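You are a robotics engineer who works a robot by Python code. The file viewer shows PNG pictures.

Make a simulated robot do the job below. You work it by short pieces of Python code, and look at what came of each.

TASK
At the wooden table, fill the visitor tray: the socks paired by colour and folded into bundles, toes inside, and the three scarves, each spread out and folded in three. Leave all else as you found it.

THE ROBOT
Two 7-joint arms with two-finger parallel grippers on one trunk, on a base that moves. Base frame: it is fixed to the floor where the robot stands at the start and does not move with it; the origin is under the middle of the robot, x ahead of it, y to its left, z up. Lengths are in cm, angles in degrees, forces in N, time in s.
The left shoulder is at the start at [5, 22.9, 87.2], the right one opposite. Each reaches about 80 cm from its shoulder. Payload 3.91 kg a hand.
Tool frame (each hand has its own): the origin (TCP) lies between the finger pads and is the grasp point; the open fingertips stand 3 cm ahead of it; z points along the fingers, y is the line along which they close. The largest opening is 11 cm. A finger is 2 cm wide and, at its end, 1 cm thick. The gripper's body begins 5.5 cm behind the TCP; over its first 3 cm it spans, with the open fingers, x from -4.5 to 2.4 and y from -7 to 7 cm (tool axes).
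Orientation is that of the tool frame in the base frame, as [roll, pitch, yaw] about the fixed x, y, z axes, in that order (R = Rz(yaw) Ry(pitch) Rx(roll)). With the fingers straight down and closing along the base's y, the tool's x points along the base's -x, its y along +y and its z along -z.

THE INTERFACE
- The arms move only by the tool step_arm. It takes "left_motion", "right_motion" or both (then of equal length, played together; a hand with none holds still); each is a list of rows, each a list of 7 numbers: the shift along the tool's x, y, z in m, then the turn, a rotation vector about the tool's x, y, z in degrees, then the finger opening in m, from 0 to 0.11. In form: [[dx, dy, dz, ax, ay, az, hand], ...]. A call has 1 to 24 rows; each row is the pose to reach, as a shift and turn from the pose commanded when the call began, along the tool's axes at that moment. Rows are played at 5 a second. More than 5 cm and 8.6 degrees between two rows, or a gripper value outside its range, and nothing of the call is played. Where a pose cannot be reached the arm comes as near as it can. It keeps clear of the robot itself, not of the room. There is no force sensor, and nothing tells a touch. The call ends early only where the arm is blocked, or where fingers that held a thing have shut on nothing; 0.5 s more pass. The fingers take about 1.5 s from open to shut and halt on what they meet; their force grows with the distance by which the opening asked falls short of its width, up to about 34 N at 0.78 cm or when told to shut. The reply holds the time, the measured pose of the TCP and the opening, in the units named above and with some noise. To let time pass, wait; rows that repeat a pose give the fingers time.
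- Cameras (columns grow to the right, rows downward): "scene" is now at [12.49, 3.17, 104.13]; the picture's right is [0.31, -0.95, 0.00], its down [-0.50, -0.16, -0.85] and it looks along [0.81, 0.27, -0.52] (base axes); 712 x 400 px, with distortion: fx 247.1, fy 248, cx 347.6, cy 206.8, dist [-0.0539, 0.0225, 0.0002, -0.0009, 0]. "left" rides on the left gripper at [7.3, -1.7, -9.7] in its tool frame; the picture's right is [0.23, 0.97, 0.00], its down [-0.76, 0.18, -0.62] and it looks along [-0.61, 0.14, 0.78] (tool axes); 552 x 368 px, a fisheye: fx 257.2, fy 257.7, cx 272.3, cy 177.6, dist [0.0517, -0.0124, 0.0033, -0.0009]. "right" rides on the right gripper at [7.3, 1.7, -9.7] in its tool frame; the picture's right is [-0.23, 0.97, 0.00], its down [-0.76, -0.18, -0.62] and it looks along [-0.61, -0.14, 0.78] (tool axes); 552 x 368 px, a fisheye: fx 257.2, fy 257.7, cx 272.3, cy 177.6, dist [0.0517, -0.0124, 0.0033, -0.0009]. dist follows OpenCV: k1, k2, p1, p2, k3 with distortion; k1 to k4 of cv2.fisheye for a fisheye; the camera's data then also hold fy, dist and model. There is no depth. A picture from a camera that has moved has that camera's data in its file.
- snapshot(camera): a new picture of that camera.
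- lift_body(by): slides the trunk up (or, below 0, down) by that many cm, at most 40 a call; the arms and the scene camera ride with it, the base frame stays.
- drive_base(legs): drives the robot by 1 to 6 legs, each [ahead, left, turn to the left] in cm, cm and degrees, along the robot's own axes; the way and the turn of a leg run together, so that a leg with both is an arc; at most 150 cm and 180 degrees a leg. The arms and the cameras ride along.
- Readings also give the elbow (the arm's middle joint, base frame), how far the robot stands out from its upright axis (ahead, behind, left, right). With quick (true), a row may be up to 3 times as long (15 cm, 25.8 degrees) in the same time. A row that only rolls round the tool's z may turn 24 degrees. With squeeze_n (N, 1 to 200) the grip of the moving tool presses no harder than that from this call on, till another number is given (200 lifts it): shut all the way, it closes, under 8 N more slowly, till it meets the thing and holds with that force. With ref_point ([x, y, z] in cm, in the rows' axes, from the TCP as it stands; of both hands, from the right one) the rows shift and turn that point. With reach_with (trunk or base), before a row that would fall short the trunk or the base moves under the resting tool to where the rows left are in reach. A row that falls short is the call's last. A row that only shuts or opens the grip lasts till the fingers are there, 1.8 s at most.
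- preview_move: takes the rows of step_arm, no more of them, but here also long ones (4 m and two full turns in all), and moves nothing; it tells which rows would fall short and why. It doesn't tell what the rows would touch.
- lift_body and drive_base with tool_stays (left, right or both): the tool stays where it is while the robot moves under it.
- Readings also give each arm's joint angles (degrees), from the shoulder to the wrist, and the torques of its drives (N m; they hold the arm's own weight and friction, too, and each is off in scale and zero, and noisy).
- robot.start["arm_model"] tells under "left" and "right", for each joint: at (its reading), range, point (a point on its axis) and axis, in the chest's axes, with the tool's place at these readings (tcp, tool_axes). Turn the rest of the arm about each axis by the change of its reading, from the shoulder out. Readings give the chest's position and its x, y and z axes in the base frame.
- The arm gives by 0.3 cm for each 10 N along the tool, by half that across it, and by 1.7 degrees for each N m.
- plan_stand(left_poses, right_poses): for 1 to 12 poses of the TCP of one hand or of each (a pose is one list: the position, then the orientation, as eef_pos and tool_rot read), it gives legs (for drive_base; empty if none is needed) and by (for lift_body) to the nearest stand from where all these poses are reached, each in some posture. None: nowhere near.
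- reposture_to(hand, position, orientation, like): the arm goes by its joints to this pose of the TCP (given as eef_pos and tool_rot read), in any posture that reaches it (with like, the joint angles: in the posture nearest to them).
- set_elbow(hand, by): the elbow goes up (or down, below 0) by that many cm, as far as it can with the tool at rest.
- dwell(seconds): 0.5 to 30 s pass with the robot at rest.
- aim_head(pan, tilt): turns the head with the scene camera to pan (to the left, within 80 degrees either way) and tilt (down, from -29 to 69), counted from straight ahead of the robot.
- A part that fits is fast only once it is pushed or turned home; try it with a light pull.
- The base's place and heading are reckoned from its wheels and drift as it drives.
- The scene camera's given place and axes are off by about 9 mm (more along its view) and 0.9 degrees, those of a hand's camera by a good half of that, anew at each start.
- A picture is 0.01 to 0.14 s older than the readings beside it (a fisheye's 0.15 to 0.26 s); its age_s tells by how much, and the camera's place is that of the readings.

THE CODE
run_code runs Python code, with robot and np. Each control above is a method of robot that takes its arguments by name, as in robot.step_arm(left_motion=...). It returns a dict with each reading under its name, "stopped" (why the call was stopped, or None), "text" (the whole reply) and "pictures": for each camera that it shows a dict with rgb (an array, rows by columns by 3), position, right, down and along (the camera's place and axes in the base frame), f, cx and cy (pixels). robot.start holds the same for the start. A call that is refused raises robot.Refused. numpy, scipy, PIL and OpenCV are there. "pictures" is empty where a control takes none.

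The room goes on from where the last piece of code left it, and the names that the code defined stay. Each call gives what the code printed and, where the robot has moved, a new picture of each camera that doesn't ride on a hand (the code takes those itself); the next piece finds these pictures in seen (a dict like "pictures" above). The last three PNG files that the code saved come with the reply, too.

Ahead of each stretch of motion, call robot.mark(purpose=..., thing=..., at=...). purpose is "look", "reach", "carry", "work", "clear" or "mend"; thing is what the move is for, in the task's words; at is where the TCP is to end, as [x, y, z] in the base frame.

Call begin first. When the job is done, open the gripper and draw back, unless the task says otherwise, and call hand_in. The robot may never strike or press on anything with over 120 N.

Request:
begin()

```text
The code runs in /workdir/runs/start0.
clock: 0.0
left_eef_pos: [27.73, 22.05, 101.11]
left_tool_rot: [179.6, 0.1, 180.0]
left_opening: 11.0
left_joint angles: [-3.7, 137.8, 49.2, 105.9, -30.5, 104.4, -131.9]
left_joint torques: [4.99, 4.44, 3.77, -5.94, 0.0, 0.02, 0.07]
left_elbow: [7.92, 42.6, 111.1]
right_eef_pos: [41.21, -7.28, 103.61]
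right_tool_rot: [179.9, -0.2, 179.9]
right_opening: 11.0
right_joint angles: [157.6, 6.5, -134.1, 67.2, -20.4, 100.6, -141.2]
right_joint torques: [10.13, 1.52, 2.71, -5.16, 0.01, 0.0, -0.02]
right_elbow: [18.1, -25.0, 115.41]
trunk travel left (down, up): [-9.2, 41.1]
robot x, y, heading: [0.26, 0.19, -0.1]
stands out: [46.0, 30.0, 50.0, 32.0]
chest position: [0.01, 0.01, 87.24]
chest axes: [[1.0, 0.0, 0.0], [0.0, 1.0, 0.0], [0.0, 0.0, 1.0]]
head pan, tilt: [18.3, 31.5]
at 0 s; pictures: scene
```

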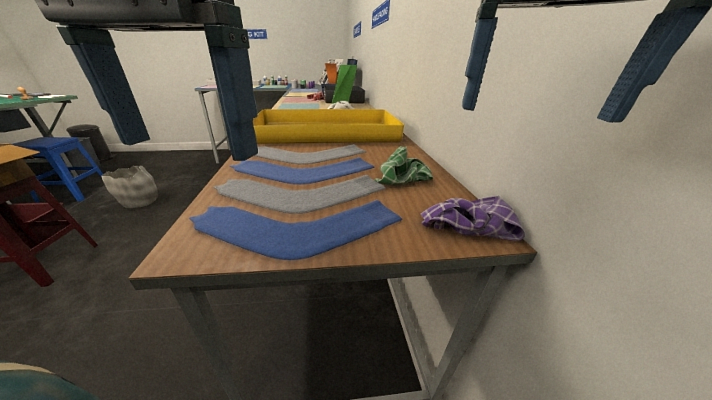

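```python
import numpy as np, cv2, json
from PIL import Image
print(robot.start.keys())
for k,v in robot.start.items():
    if k not in('pictures','text'): print(k, v)
p=robot.start['pictures']['scene']
print({k:v for k,v in p.items() if k!='rgb'})
def save(p,name,s=2):
    im=Image.fromarray(p['rgb']); im=im.resize((im.width*s,im.height*s),Image.LANCZOS); im.save(name)
for c in ['scene','left','right']:
    r=robot.snapshot(camera=c)
    save(r['pictures'][c],f'{c}.png',2)
    print({k:v for k,v in r['pictures'][c].items() if k!='rgb'})
```

```text
dict_keys(['stopped', 'text', 'clock', 'left_eef_pos', 'left_tool_rot', 'left_opening', 'left_joint angles', 'left_joint torques', 'left_elbow', 'right_eef_pos', 'right_tool_rot', 'right_opening', 'right_joint angles', 'right_joint torques', 'right_elbow', 'trunk travel left (down, up)', 'robot x, y, heading', 'stands out', 'chest position', 'chest axes', 'head pan, tilt', 'pictures', 'arm_model'])
stopped None
clock 0.0
left_eef_pos [27.73, 22.05, 101.11]
left_tool_rot [179.6, 0.1, 180.0]
left_opening 11.0
left_joint angles [-3.7, 137.8, 49.2, 105.9, -30.5, 104.4, -131.9]
left_joint torques [4.99, 4.44, 3.77, -5.94, 0.0, 0.02, 0.07]
left_elbow [7.92, 42.6, 111.1]
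right_eef_pos [41.21, -7.28, 103.61]
right_tool_rot [179.9, -0.2, 179.9]
right_opening 11.0
right_joint angles [157.6, 6.5, -134.1, 67.2, -20.4, 100.6, -141.2]
right_joint torques [10.13, 1.52, 2.71, -5.16, 0.01, 0.0, -0.02]
right_elbow [18.1, -25.0, 115.41]
trunk travel left (down, up) [-9.2, 41.1]
robot x, y, heading [0.26, 0.19, -0.1]
stands out [46.0, 30.0, 50.0, 32.0]
chest position [0.01, 0.01, 87.24]
chest axes [[1.0, 0.0, 0.0], [0.0, 1.0, 0.0], [0.0, 0.0, 1.0]]
head pan, tilt [18.3, 31.5]
arm_model {'left': {'at': [-3.71, 137.81, 49.16, 105.87, -30.52, 104.44, -131.92], 'range': [[-66.0, 170.0], [-23.0, 147.0], [-147.0, 147.0], [2.0, 144.0], [-164.0, 164.0], [-115.0, 115.0], [-172.0, 172.0]], 'point': [[5.0, 16.46, 0.0], [5.0, 22.9, 0.0], [5.45, 29.15, 6.88], [7.86, 42.6, 23.85], [14.53, 36.64, 27.88], [27.71, 21.9, 32.87], [27.72, 21.94, 27.37]], 'axis': [[0.0, -1.0, 0.0], [0.9979, 0.0, -0.0646], [-0.0479, -0.6716, -0.7394], [0.7265, 0.4846, -0.4872], [-0.6462, 0.7228, -0.2448], [0.7444, 0.6677, 0.0061], [-0.0014, -0.0075, 1.0]], 'slides': [False, False, False, False, False, False, False], 'tcp': [27.74, 22.04, 13.87], 'tool_axes': [[-1.0, 0.0005, -0.0014], [0.0005, 1.0, 0.0075], [0.0014, 0.0075, -1.0]]}, 'right': {'at': [157.64, 6.46, -134.13, 67.22, -20.37, 100.55, -141.22], 'range': [[-66.0, 170.0], [-23.0, 147.0], [-147.0, 147.0], [2.0, 144.0], [-164.0, 164.0], [-115.0, 115.0], [-172.0, 172.0]], 'point': [[5.0, -16.46, 0.0], [5.0, -22.9, 0.0], [8.52, -23.95, 8.55], [18.07, -24.96, 28.11], [25.62, -19.83, 31.68], [41.3, -7.31, 35.36], [41.27, -7.3, 29.86]], 'axis': [[0.0, -1.0, 0.0], [0.9248, 0.0, -0.3804], [0.378, -0.1126, 0.9189], [-0.6339, 0.6919, 0.3455], [0.7684, 0.6139, 0.1804], [-0.6247, 0.7809, 0.0033], [-0.0042, 0.0009, -1.0]], 'slides': [False, False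, False, False, False, False, False], 'tcp': [41.21, -7.29, 16.36], 'tool_axes': [[-1.0, 0.0021, 0.0042], [0.0021, 1.0, 0.0009], [-0.0042, 0.0009, -1.0]]}}
{'position': array([ 12.49,   3.17, 104.13]), 'right': array([ 0.3147, -0.9492,  0.    ]), 'down': array([-0.4961, -0.1645, -0.8526]), 'along': array([ 0.8093,  0.2683, -0.5226]), 'f': 247.1, 'cx': 347.6, 'cy': 206.8, 'fy': 248.0, 'dist': array([-0.0539,  0.0225,  0.0002, -0.0009,  0.    ]), 'model': 'radial', 'age_s': 0.044}
{'position': array([ 12.49,   3.17, 104.13]), 'right': array([ 0.3147, -0.9492,  0.    ]), 'down': array([-0.4961, -0.1645, -0.8526]), 'along': array([ 0.8093,  0.2683, -0.5226]), 'f': 247.1, 'cx': 347.6, 'cy': 206.8, 'fy': 248.0, 'dist': array([-0.0539,  0.0225,  0.0002, -0.0009,  0.    ]), 'model': 'radial', 'age_s': 0.044}
{'position': array([ 20.49,  20.26, 110.79]), 'right': array([-0.2271,  0.9738,  0.0075]), 'down': array([0.7605, 0.1726, 0.6259]), 'along': array([ 0.6083,  0.1479, -0.7798]), 'f': 257.2, 'cx': 272.3, 'cy': 177.6, 'fy': 257.7, 'dist': array([ 0.0517, -0.0124,  0.0033, -0.0009]), 'model': 'fisheye', 'age_s': 0.253}
{'position': array([ 33.98,  -5.57, 113.34]), 'right': array([2.284e-01, 9.736e-01, 6.000e-04]), 'down': array([ 0.7639, -0.1796,  0.6198]), 'along': array([ 0.6036, -0.1412, -0.7847]), 'f': 257.2, 'cx': 272.3, 'cy': 177.6, 'fy': 257.7, 'dist': array([ 0.0517, -0.0124,  0.0033, -0.0009]), 'model': 'fisheye', 'age_s': 0.197}
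at 0 s; pictures: scene.png, left.png, right.png
```

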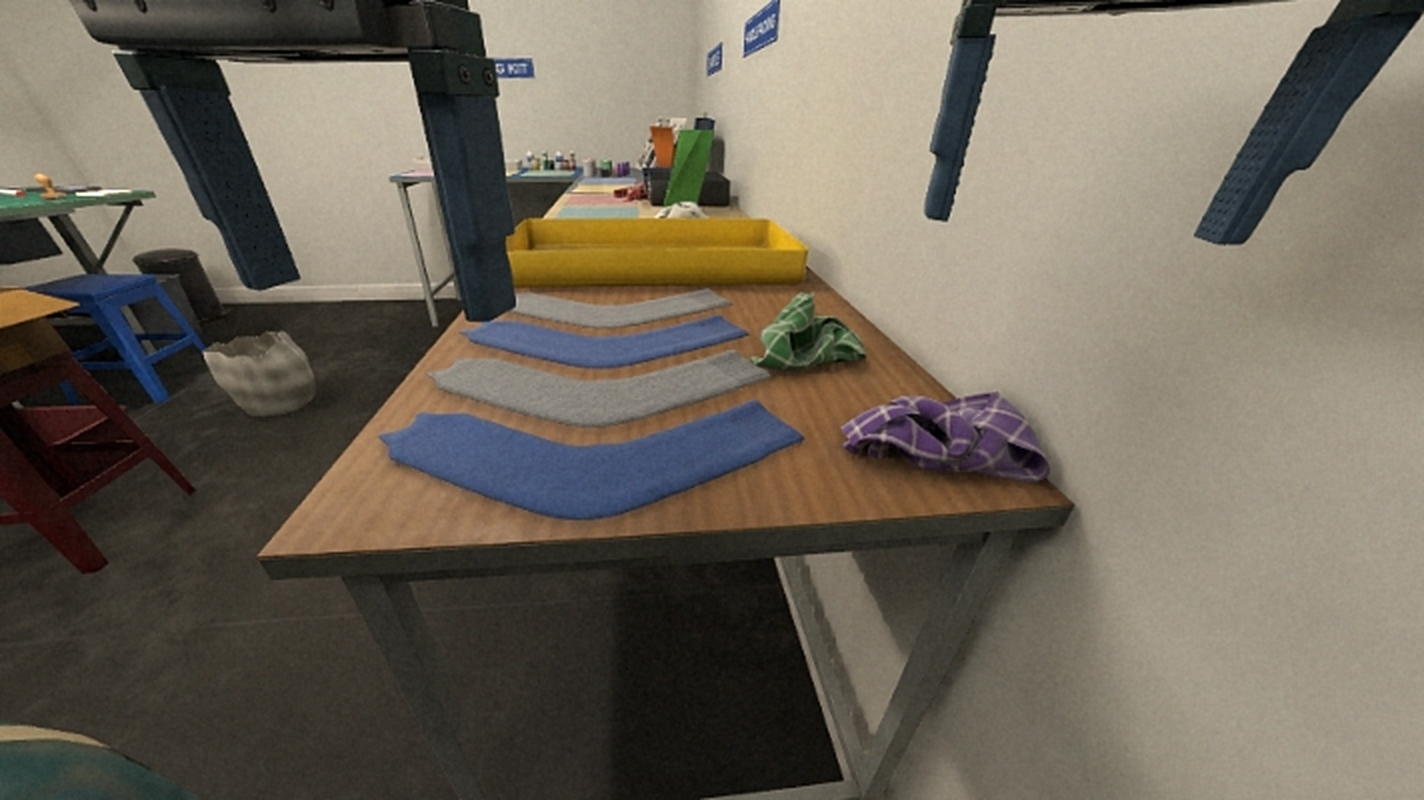

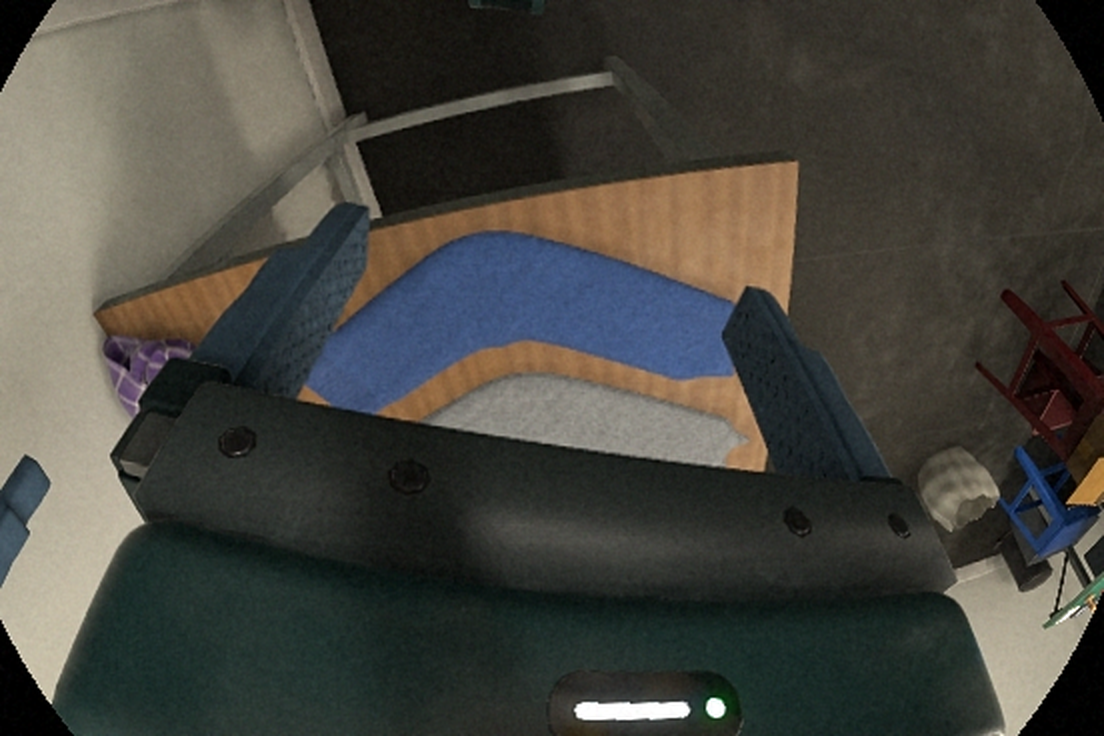

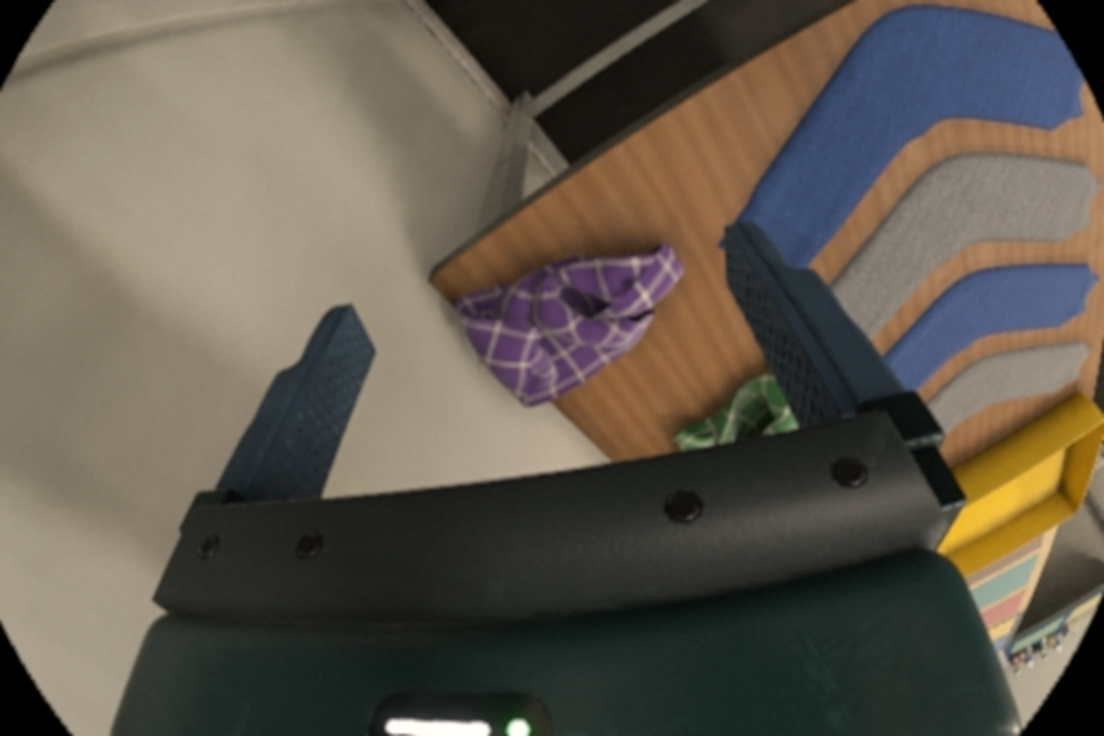

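```python
from scipy.spatial.transform import Rotation as Rot
def Kof(p): return np.array([[p['f'],0,p['cx']],[0,p['fy'],p['cy']],[0,0,1.]])
def Rof(p): return np.array([p['right'],p['down'],p['along']]).T
def rays(p,uv):
    uv=np.array(uv,float).reshape(-1,1,2)
    if p['model']=='fisheye': n=cv2.fisheye.undistortPoints(uv,Kof(p),np.array(p['dist'],float)[:4].reshape(4,1))
    else: n=cv2.undistortPointsIter(uv,Kof(p),np.array(p['dist'],float),None,None,(cv2.TERM_CRITERIA_COUNT|cv2.TERM_CRITERIA_EPS,50,1e-8))
    n=n.reshape(-1,2); d=np.c_[n,np.ones(len(n))]@Rof(p).T
    return d/np.linalg.norm(d,axis=1,keepdims=True)
def onz(p,uv,z):
    d=rays(p,uv); o=np.array(p['position']); t=(z-o[2])/d[:,2]; return o+d*t[:,None]
def proj(p,X):
    X=np.array(X,float).reshape(-1,3); c=(X-np.array(p['position']))@Rof(p)
    if p['model']=='fisheye':
        r=np.hypot(c[:,0],c[:,1]); th=np.arctan2(r,c[:,2]); k=p['dist']
        td=th*(1+k[0]*th**2+k[1]*th**4+k[2]*th**6+k[3]*th**8); s=td/np.maximum(r,1e-9)
        return np.c_[p['f']*c[:,0]*s+p['cx'],p['fy']*c[:,1]*s+p['cy']]
    x=c[:,0]/c[:,2]; y=c[:,1]/c[:,2]; k1,k2,p1,p2,k3=p['dist']; r2=x*x+y*y; f=1+k1*r2+k2*r2**2+k3*r2**3
    xd=x*f+2*p1*x*y+p2*(r2+2*x*x); yd=y*f+p1*(r2+2*y*y)+2*p2*x*y
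    uv=np.c_[p['f']*xd+p['cx'],p['fy']*yd+p['cy']]; uv[c[:,2]<=0.1]=-1e4
    return uv
def tri(obs):
    A=np.zeros((3,3));b=np.zeros(3);L=[]
    for p,uv in obs:
        d=rays(p,[uv])[0];o=np.array(p['position']);M=np.eye(3)-np.outer(d,d);A+=M;b+=M@o;L.append((o,M))
    X=np.linalg.solve(A,b); return X,[round(float(np.linalg.norm(M@(X-o))),2) for o,M in L]
def snap(c): return robot.snapshot(camera=c)['pictures'][c]
S0,L0,R0=snap('scene'),snap('left'),snap('right')
np.set_printoptions(precision=2,suppress=True)
print('left corner',tri([(S0,(129.5,278)),(L0,(398.5,80.5))]))
print('right corner',tri([(S0,(536,252)),(L0,(47.5,157)),(R0,(215.5,139))]))
print('blue toe',tri([(S0,(190,218)),(R0,(545,41))]))
for z in (72,75,78):
    print(z,onz(S0,[(129.5,278),(536,252),(403,134),(230,157),(190,218),(402,219),(378,200),(403,141),(256,143)],z))
```

```text
left corner (array([25.4 , 39.66, 77.94]), [0.18, 0.18])
right corner (array([ 52.41, -18.9 ,  76.11]), [1.06, 0.34, 0.74])
blue toe (array([42.91, 48.5 , 74.42]), [0.57, 0.57])
72 [[ 28.13  48.04  72.  ]
 [ 57.86 -20.7   72.  ]
 [134.55  15.34  72.  ]
 [ 82.29  72.99  72.  ]
 [ 45.8   53.31  72.  ]
 [ 61.1    6.04  72.  ]
 [ 67.95  13.2   72.  ]
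 [122.88  13.84  72.  ]
 [100.04  74.26  72.  ]]
75 [[ 26.67  43.85  75.  ]
 [ 53.62 -18.47  75.  ]
 [123.15  14.2   75.  ]
 [ 75.77  66.47  75.  ]
 [ 42.69  48.63  75.  ]
 [ 56.56   5.78  75.  ]
 [ 62.77  12.27  75.  ]
 [112.57  12.84  75.  ]
 [ 91.87  67.62  75.  ]]
78 [[ 25.21  39.66  78.  ]
 [ 49.38 -16.24  78.  ]
 [111.76  13.07  78.  ]
 [ 69.25  59.95  78.  ]
 [ 39.58  43.95  78.  ]
 [ 52.02   5.51  78.  ]
 [ 57.59  11.33  78.  ]
 [102.26  11.85  78.  ]
 [ 83.69  60.98  78.  ]]
at 0 s; pictures: none, as the robot has not moved
```

```python
robot.mark(purpose='look',thing='wooden table and the floor beside it',at=[27.7,22,126])
r=robot.lift_body(by=25)
S1=snap('scene'); save(S1,'a.png')
r=robot.aim_head(pan=70,tilt=40)
S2=r['pictures']['scene'] if r['pictures'] else snap('scene'); save(S2,'b.png')
print(r['text'])
```

```text
clock: 5.3
left_eef_pos: [27.76, 22.05, 126.1]
left_tool_rot: [179.6, 0.1, 180.0]
left_opening: 11.0
left_joint angles: [-3.7, 137.9, 49.1, 105.8, -30.5, 104.5, -132.0]
left_joint torques: [5.03, 4.34, 3.72, -6.08, 0.04, 0.0, 0.08]
left_elbow: [7.89, 42.6, 136.1]
right_eef_pos: [41.2, -7.28, 128.58]
right_tool_rot: [180.0, -0.3, 179.9]
right_opening: 11.0
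right_joint angles: [157.6, 6.5, -134.1, 67.2, -20.4, 100.6, -141.2]
right_joint torques: [9.95, 1.51, 2.83, -5.41, 0.0, 0.0, 0.0]
right_elbow: [18.08, -25.0, 140.3]
trunk travel left (down, up): [-34.2, 16.1]
robot x, y, heading: [0.26, 0.19, -0.1]
stands out: [46.0, 30.0, 50.0, 32.0]
chest position: [0.0, 0.01, 112.22]
chest axes: [[1.0, 0.0, 0.0], [0.0, 1.0, 0.0], [0.0, 0.0, 1.0]]
head pan, tilt: [70.0, 40.0]
at 5 s; pictures: scene, a.png, b.png
```

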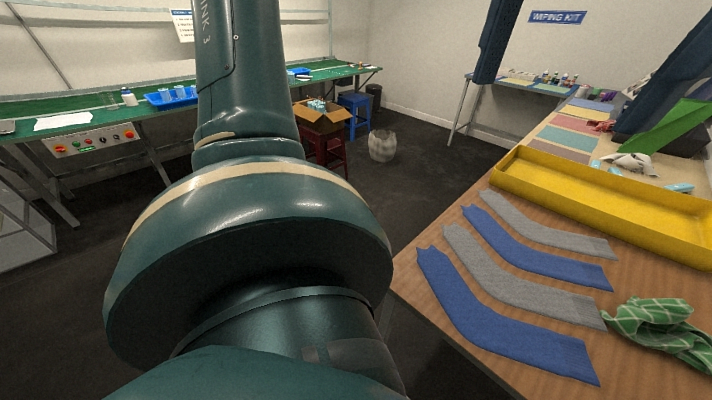

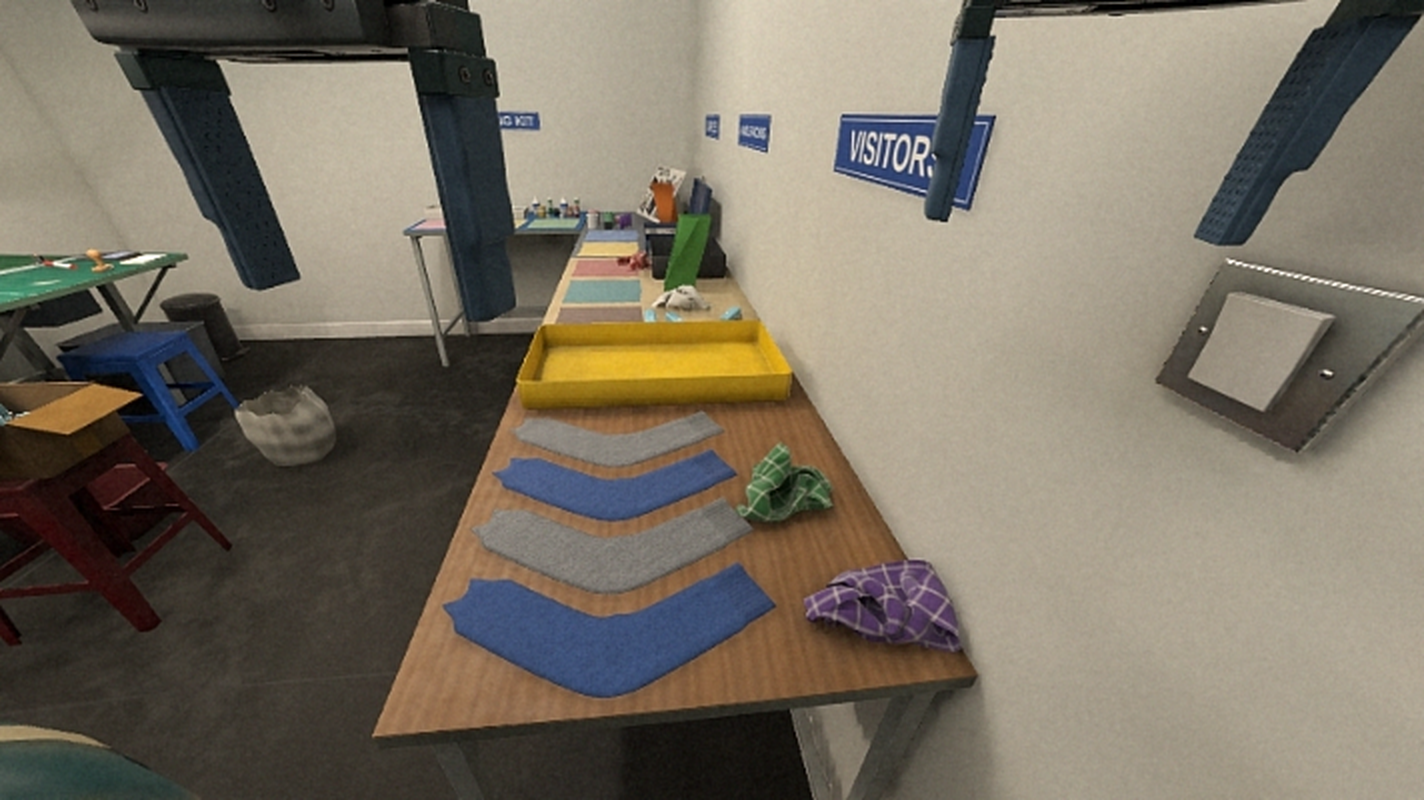

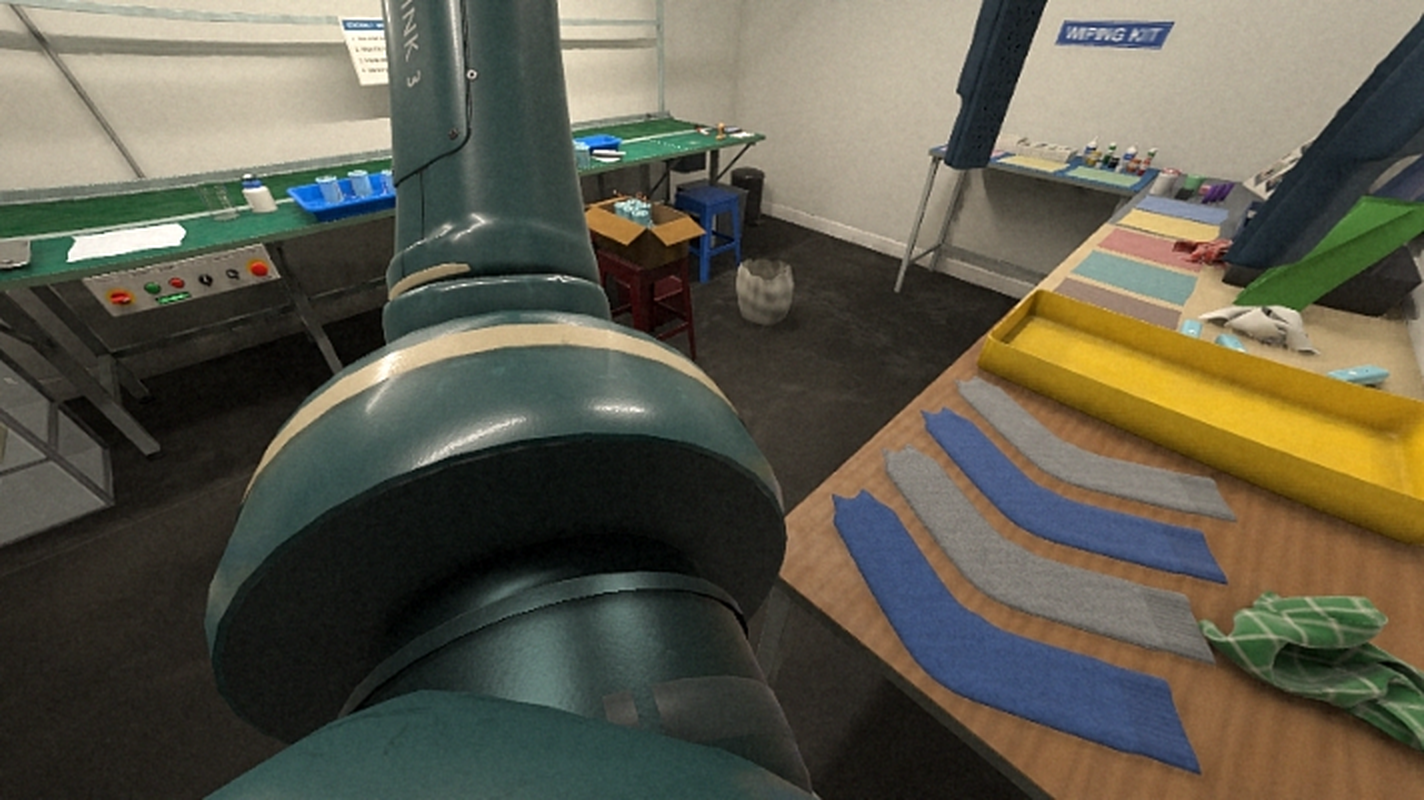

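```python
def crop(p,box,name,s=5):
    im=Image.fromarray(p['rgb']).crop(box); im=im.resize((im.width*s,im.height*s),Image.BICUBIC); im.save(name)
L1,R1=snap('left'),snap('right')
save(L1,'a.png');save(R1,'b.png')
crop(S2,(500,60,712,220),'c.png',6)
print('left corner',tri([(S0,(129.5,278)),(S1,(186.5,369))]))
print('right corner',tri([(S0,(536,252)),(S1,(487.5,338))]))
print('blue cuff',tri([(S0,(402,219)),(S1,(387.5,302.5)),(S2,(600,386))]))
print('blue toe',tri([(S0,(190,218)),(S1,(222,303)),(S2,(416.5,247))]))
print('stool foot',onz(S1,[(73,316),(115,274),(7,322),(95,225),(150,232),(222,183)],0))
print(onz(S2,[(78,227),(57,252),(168,187),(0,275),(348,180)],0))
```

```text
left corner (array([25.17, 40.38, 77.56]), [0.28, 0.28])
right corner (array([ 50.35, -16.56,  77.37]), [0.16, 0.16])
blue cuff (array([51.21,  5.6 , 78.5 ]), [0.14, 0.79, 0.75])
blue toe (array([38.52, 43.16, 78.56]), [0.45, 0.69, 0.86])
stool foot [[ 44.52 184.7    0.  ]
 [ 74.59 197.07   0.  ]
 [ 32.05 214.59   0.  ]
 [109.37 279.3    0.  ]
 [118.04 220.45   0.  ]
 [216.72 229.95   0.  ]]
[[-140.48  199.5     0.  ]
 [-142.32  174.84    0.  ]
 [ -85.67  234.43    0.  ]
 [-163.04  164.08   -0.  ]
 [  71.89  188.04    0.  ]]
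at 5 s; pictures: a.png, b.png, c.png
```

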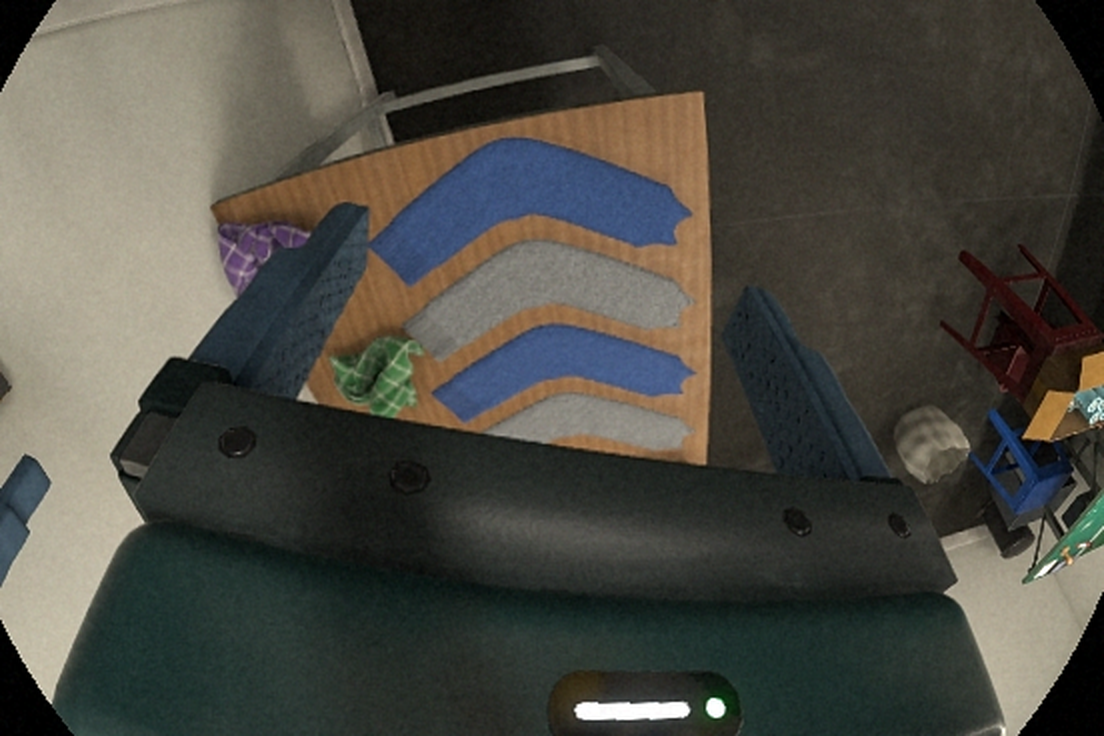

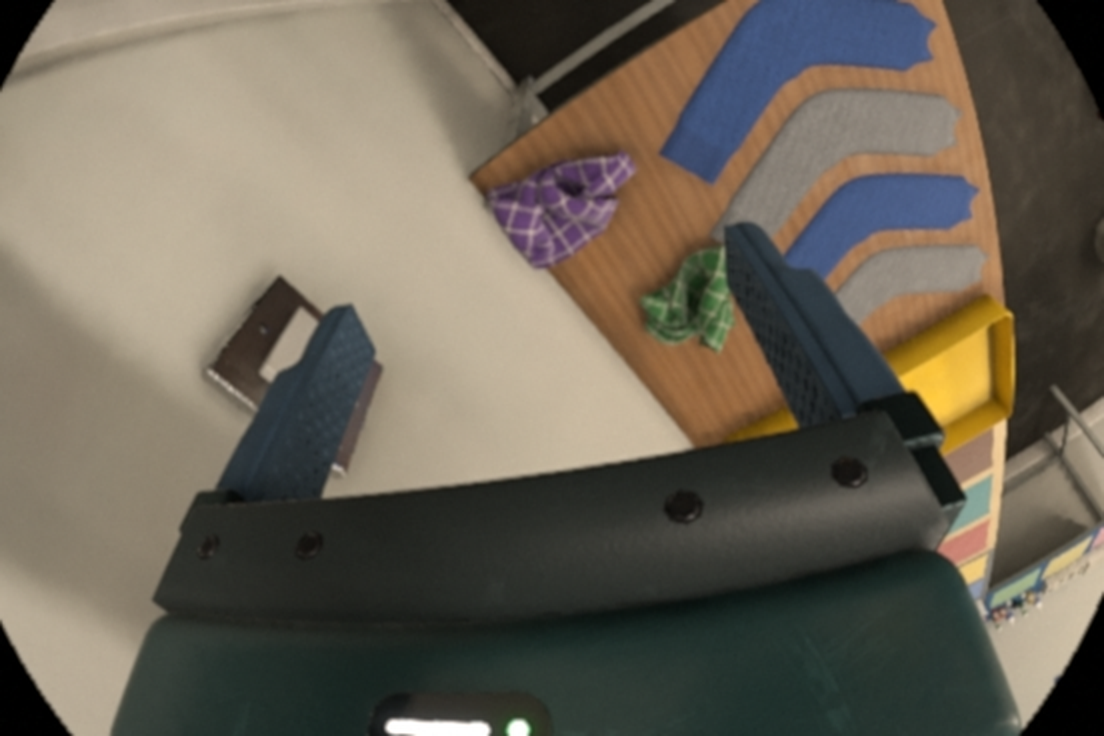

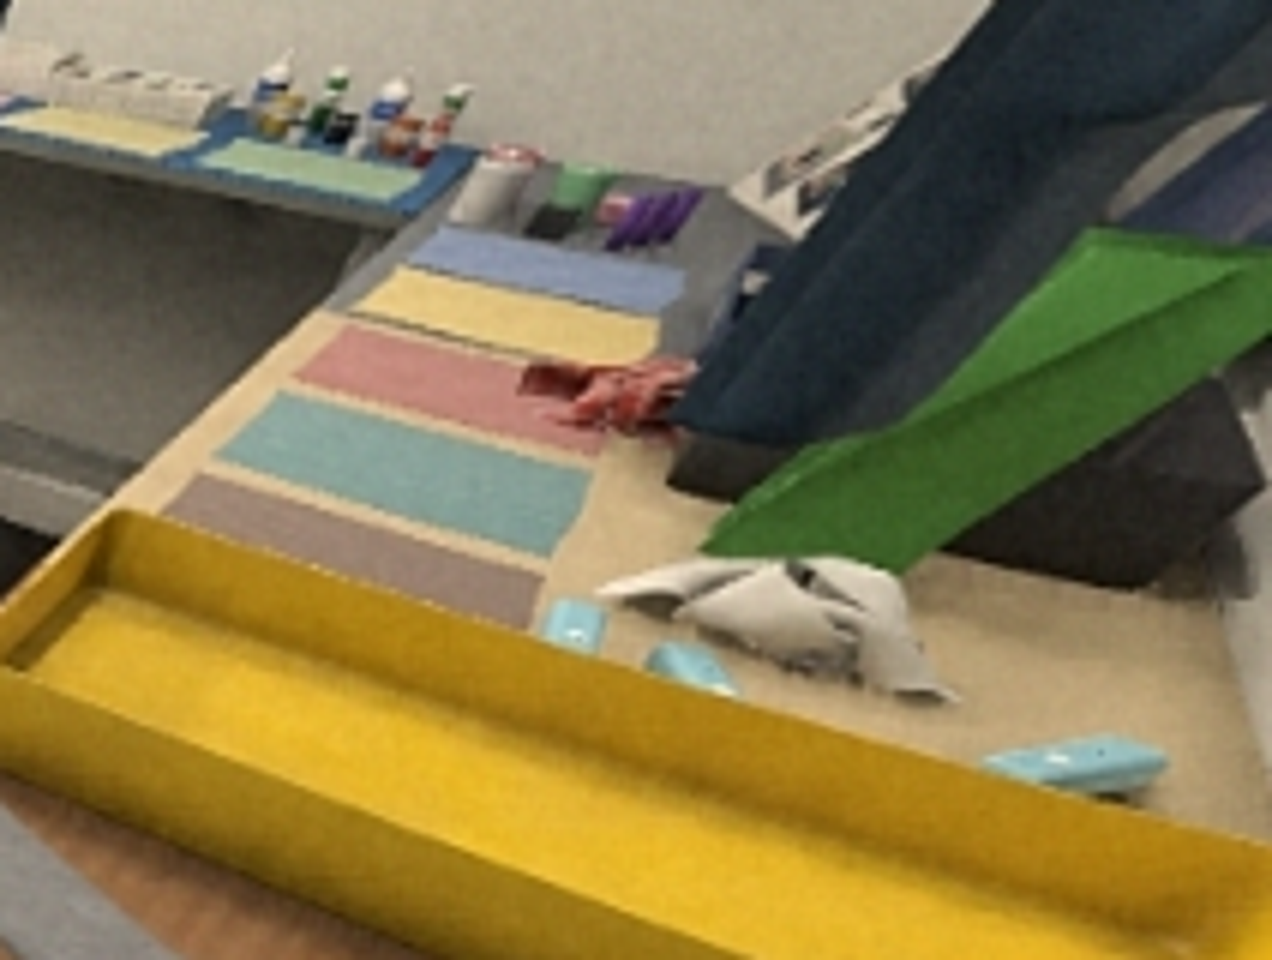

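```python
def ortho(p,origin,ex,ey,W,H,s,z):
    # image col -> ex, row -> ey
    jj,ii=np.meshgrid(np.arange(int(W*s)),np.arange(int(H*s)))
    P=np.array(origin)[None,:2]+(jj.ravel()[:,None]/s)*np.array(ex)[None,:2]+(ii.ravel()[:,None]/s)*np.array(ey)[None,:2]
    uv=proj(p,np.c_[P,np.full(len(P),z)]).astype(np.float32)
    return cv2.remap(p['rgb'],uv[:,0].reshape(jj.shape),uv[:,1].reshape(jj.shape),cv2.INTER_CUBIC)
ims=[]
for p in (L1,S2,S1):
    im=ortho(p,(200,220),(0,-1),(-1,0),280,330,1.7,0).copy()
    for (x,y) in [(0,0),(-30,70),(10,95),(45,85)]:
        cv2.circle(im,(int((220-y)*1.7),int((200-x)*1.7)),int(38*1.7),(255,0,0),1)
    ims.append(im)
Image.fromarray(np.hstack(ims)).save('a.png')
ZT=77.5
print(onz(S1,[(186.5,369),(257,198),(487.5,338),(398,188),(262,204),(394,200)],ZT))
C=np.array([25.2,40.4]);a=np.radians(23.8);U=np.array([np.cos(a),np.sin(a)]);V=np.array([np.sin(a),-np.cos(a)])
im=ortho(S1,C+130*U+70*V,-U,-V,140,80,9,ZT); Image.fromarray(im).save('b.png')
```

```text
[[ 24.92  40.52  77.5 ]
 [ 87.02  68.62  77.5 ]
 [ 50.34 -16.37  77.5 ]
 [115.2   12.93  77.5 ]
 [ 83.44  63.6   77.5 ]
 [103.67  12.9   77.5 ]]
at 5 s; pictures: a.png, b.png
```

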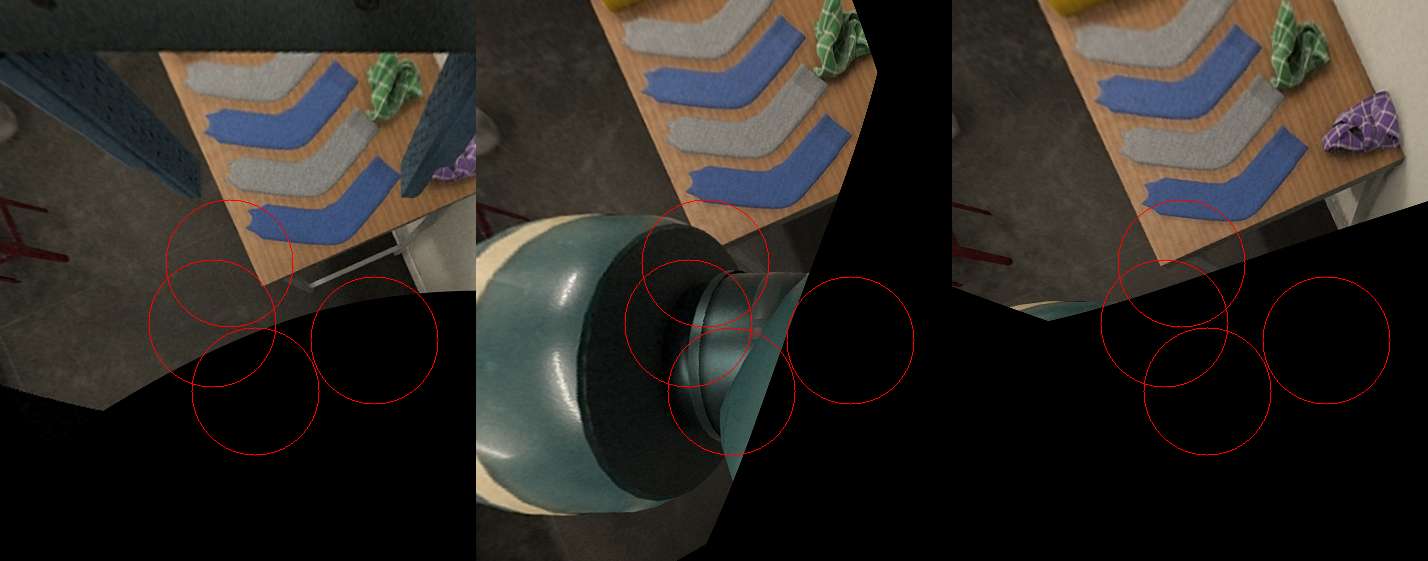

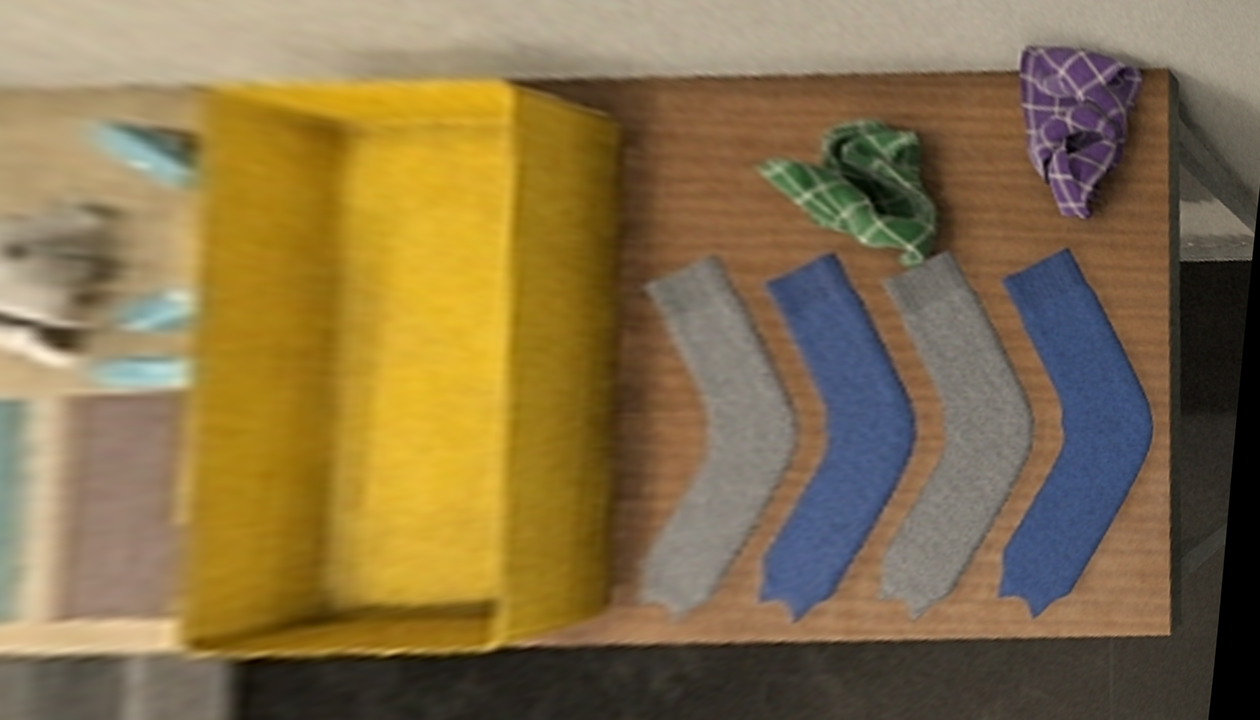

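```python
robot.mark(purpose='look',thing='wooden table and the base',at=[27.7,22,126])
r=robot.aim_head(pan=0,tilt=58)
S3=snap('scene'); save(S3,'a.png')
print({k:v for k,v in S3.items() if k!='rgb'})
```

```text
{'position': array([ 10.5 ,  -0.01, 124.94]), 'right': array([-0., -1.,  0.]), 'down': array([-0.85,  0.  , -0.53]), 'along': array([ 0.53, -0.  , -0.85]), 'f': 247.1, 'cx': 347.6, 'cy': 206.8, 'fy': 248.0, 'dist': array([-0.05,  0.02,  0.  , -0.  ,  0.  ]), 'model': 'radial', 'age_s': 0.027}
at 7 s; pictures: scene, a.png
```

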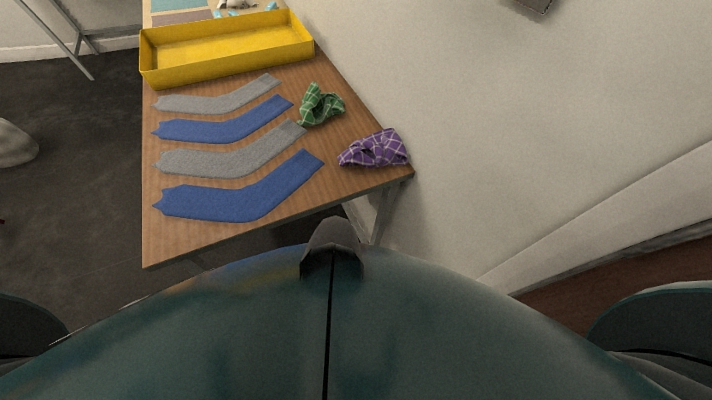

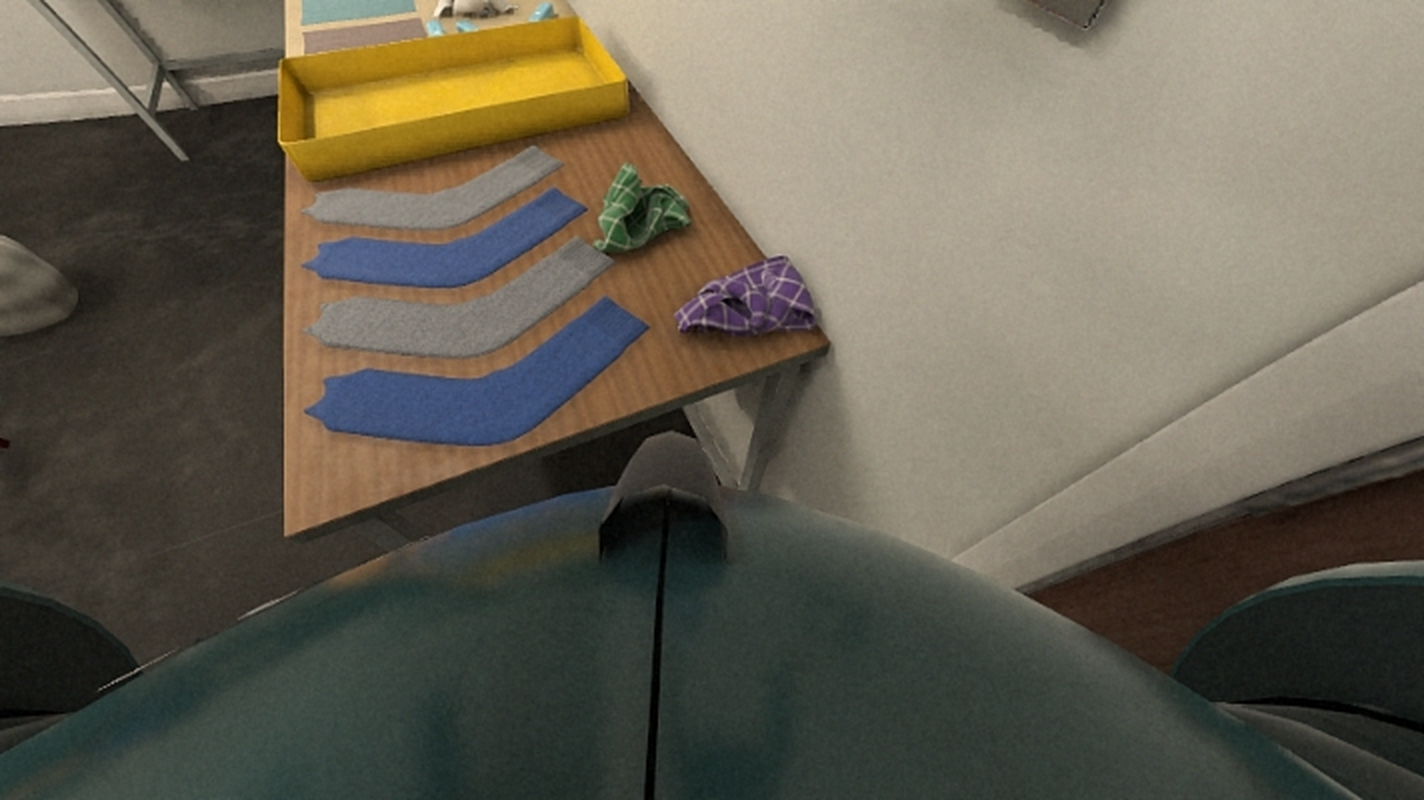

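```python
a=np.radians(24.5);U=np.array([np.cos(a),np.sin(a)]);V=np.array([np.sin(a),-np.cos(a)]);C=np.array([25.0,40.5])
def leg_to(p0,p1):
    th=np.radians(p0[2]);d=np.array(p1[:2])-np.array(p0[:2]);w=np.radians(p1[2]-p0[2])
    b=np.array([[np.cos(th),np.sin(th)],[-np.sin(th),np.cos(th)]])@d
    if abs(w)<1e-6: return [float(b[0]),float(b[1]),0.]
    M=np.array([[np.sin(w),-(1-np.cos(w))],[1-np.cos(w),np.sin(w)]])/w
    v=np.linalg.solve(M,b); return [float(v[0]),float(v[1]),float(np.degrees(w))]
def sim_leg(p0,l,n=20):
    out=[];p=np.array(p0,float)
    for i in range(n):
        th=np.radians(p[2]+l[2]/n/2);p=p+np.array([(l[0]*np.cos(th)-l[1]*np.sin(th))/n,(l[0]*np.sin(th)+l[1]*np.cos(th))/n,l[2]/n]);out.append(p)
    return out
def tf(xy): d=np.array(xy)[...,:2]-C; return np.stack([d@U,d@V],-1)
def bf(u,v): return C+u*U+v*V
W=[(0.26,0.19,-0.1),(*bf(-40,-18),-22),(*bf(-8,-45),-58),(*bf(38,-40),-65.5)]
legs=[leg_to(W[i],W[i+1]) for i in range(3)]
print(legs)
for i,l in enumerate(legs):
    for p in sim_leg(W[i],l,6):
        u,v=tf(p); du=max(-u,0);dv=max(-v,0)
        th=np.radians(p[2]);Rm=np.array([[np.cos(th),-np.sin(th)],[np.sin(th),np.cos(th)]])
        cs=[tf(p[:2]+Rm@np.array(c)) for c in [(46,-14),(-30,-30),(30,30),(30,-30)]]
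        print(np.round([u,v,p[2],np.hypot(du,dv)],1),np.round(cs,0).tolist())
```

```text
[[-26.61621388183225, 35.911101417922765, -21.9], [-10.769730370174639, 41.18058726337897, -36.0], [8.00355144920007, 45.607048868741884, -7.499999999999999]]
[-40.5  19.1  -3.8  40.5] [[-7.0, 53.0], [-81.0, 31.0], [0.0, 7.0], [-28.0, 60.0]]
[-41.4  11.7  -7.4  41.4] [[-10.0, 48.0], [-83.0, 21.0], [-0.0, 2.0], [-32.0, 53.0]]
[-41.7   4.2 -11.   41.7] [[-12.0, 42.0], [-84.0, 11.0], [0.0, -3.0], [-35.0, 46.0]]
[-41.6  -3.2 -14.7  41.8] [[-15.0, 37.0], [-84.0, 1.0], [1.0, -7.0], [-37.0, 39.0]]
[-41.1 -10.6 -18.4  42.4] [[-17.0, 31.0], [-83.0, -9.0], [1.0, -12.0], [-39.0, 32.0]]
[-40.  -18.  -22.   43.9] [[-18.0, 25.0], [-82.0, -19.0], [2.0, -17.0], [-41.0, 24.0]]
[-35.9 -23.8 -28.   43.1] [[-19.0, 21.0], [-78.0, -29.0], [6.0, -18.0], [-41.0, 18.0]]
[-31.3 -29.2 -34.   42.8] [[-19.0, 17.0], [-73.0, -39.0], [10.0, -19.0], [-41.0, 12.0]]
[-26.1 -34.  -40.   42.9] [[-19.0, 14.0], [-66.0, -48.0], [14.0, -20.0], [-40.0, 6.0]]
[-20.5 -38.3 -46.   43.5] [[-18.0, 10.0], [-59.0, -57.0], [18.0, -20.0], [-39.0, -0.0]]
[-14.4 -42.  -52.   44.4] [[-17.0, 6.0], [-51.0, -64.0], [22.0, -20.0], [-37.0, -6.0]]
[ -8.  -45.  -58.   45.7] [[-16.0, 2.0], [-42.0, -71.0], [26.0, -19.0], [-34.0, -11.0]]
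[ -0.3 -44.6 -59.2  44.6] [[-9.0, 3.0], [-33.0, -71.0], [33.0, -18.0], [-27.0, -11.0]]
[  7.4 -44.  -60.5  44. ] [[-3.0, 3.0], [-25.0, -71.0], [40.0, -17.0], [-20.0, -12.0]]
[ 15.1 -43.3 -61.8  43.3] [[4.0, 4.0], [-17.0, -71.0], [47.0, -15.0], [-13.0, -11.0]]
[ 22.7 -42.3 -63.   42.3] [[11.0, 4.0], [-9.0, -71.0], [54.0, -14.0], [-6.0, -11.0]]
[ 30.4 -41.3 -64.2  41.3] [[17.0, 5.0], [-0.0, -71.0], [61.0, -12.0], [1.0, -11.0]]
[ 38.  -40.  -65.5  40. ] [[24.0, 6.0], [8.0, -70.0], [68.0, -10.0], [8.0, -10.0]]
at 7 s; pictures: none, as the robot has not moved
```

```python
W=[(0.26,0.19,-0.1),(*bf(-43,-18),-22),(*bf(-9,-47),-58),(*bf(40,-40),-65.5)]
legs=[leg_to(W[i],W[i+1]) for i in range(3)]
robot.mark(purpose='reach',thing='socks on the wooden table',at=[*bf(62,-12),126])
r=robot.drive_base(legs=legs)
print(r['text'])
S4=snap('scene'); save(S4,'a.png')
L4,R4=snap('left'),snap('right');save(L4,'b.png');save(R4,'c.png')
```

```text
clock: 19.0
left_eef_pos: [75.0, 74.27, 126.14]
left_tool_rot: [179.5, 0.1, 113.4]
left_opening: 11.0
left_joint angles: [-3.7, 137.9, 49.1, 105.7, -30.5, 104.5, -132.0]
left_joint torques: [5.06, 4.62, 3.71, -5.83, -0.02, 0.01, 0.1]
left_elbow: [85.89, 100.69, 136.1]
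right_eef_pos: [53.44, 50.26, 128.59]
right_tool_rot: [179.9, -0.2, 113.3]
right_opening: 11.0
right_joint angles: [157.6, 6.5, -134.1, 67.2, -20.4, 100.6, -141.2]
right_joint torques: [10.14, 1.62, 2.68, -5.07, 0.02, -0.06, 0.0]
right_elbow: [28.1, 64.5, 140.3]
trunk travel left (down, up): [-34.2, 16.1]
robot x, y, heading: [43.7, 90.91, -66.6]
stands out: [46.0, 30.0, 50.0, 32.0]
chest position: [43.73, 90.98, 112.22]
chest axes: [[0.3979, -0.9174, 0.0001], [0.9174, 0.3979, 0.0004], [-0.0004, 0.0, 1.0]]
head pan, tilt: [-0.1, 58.0]
at 19 s; pictures: scene, a.png, b.png, c.png
```

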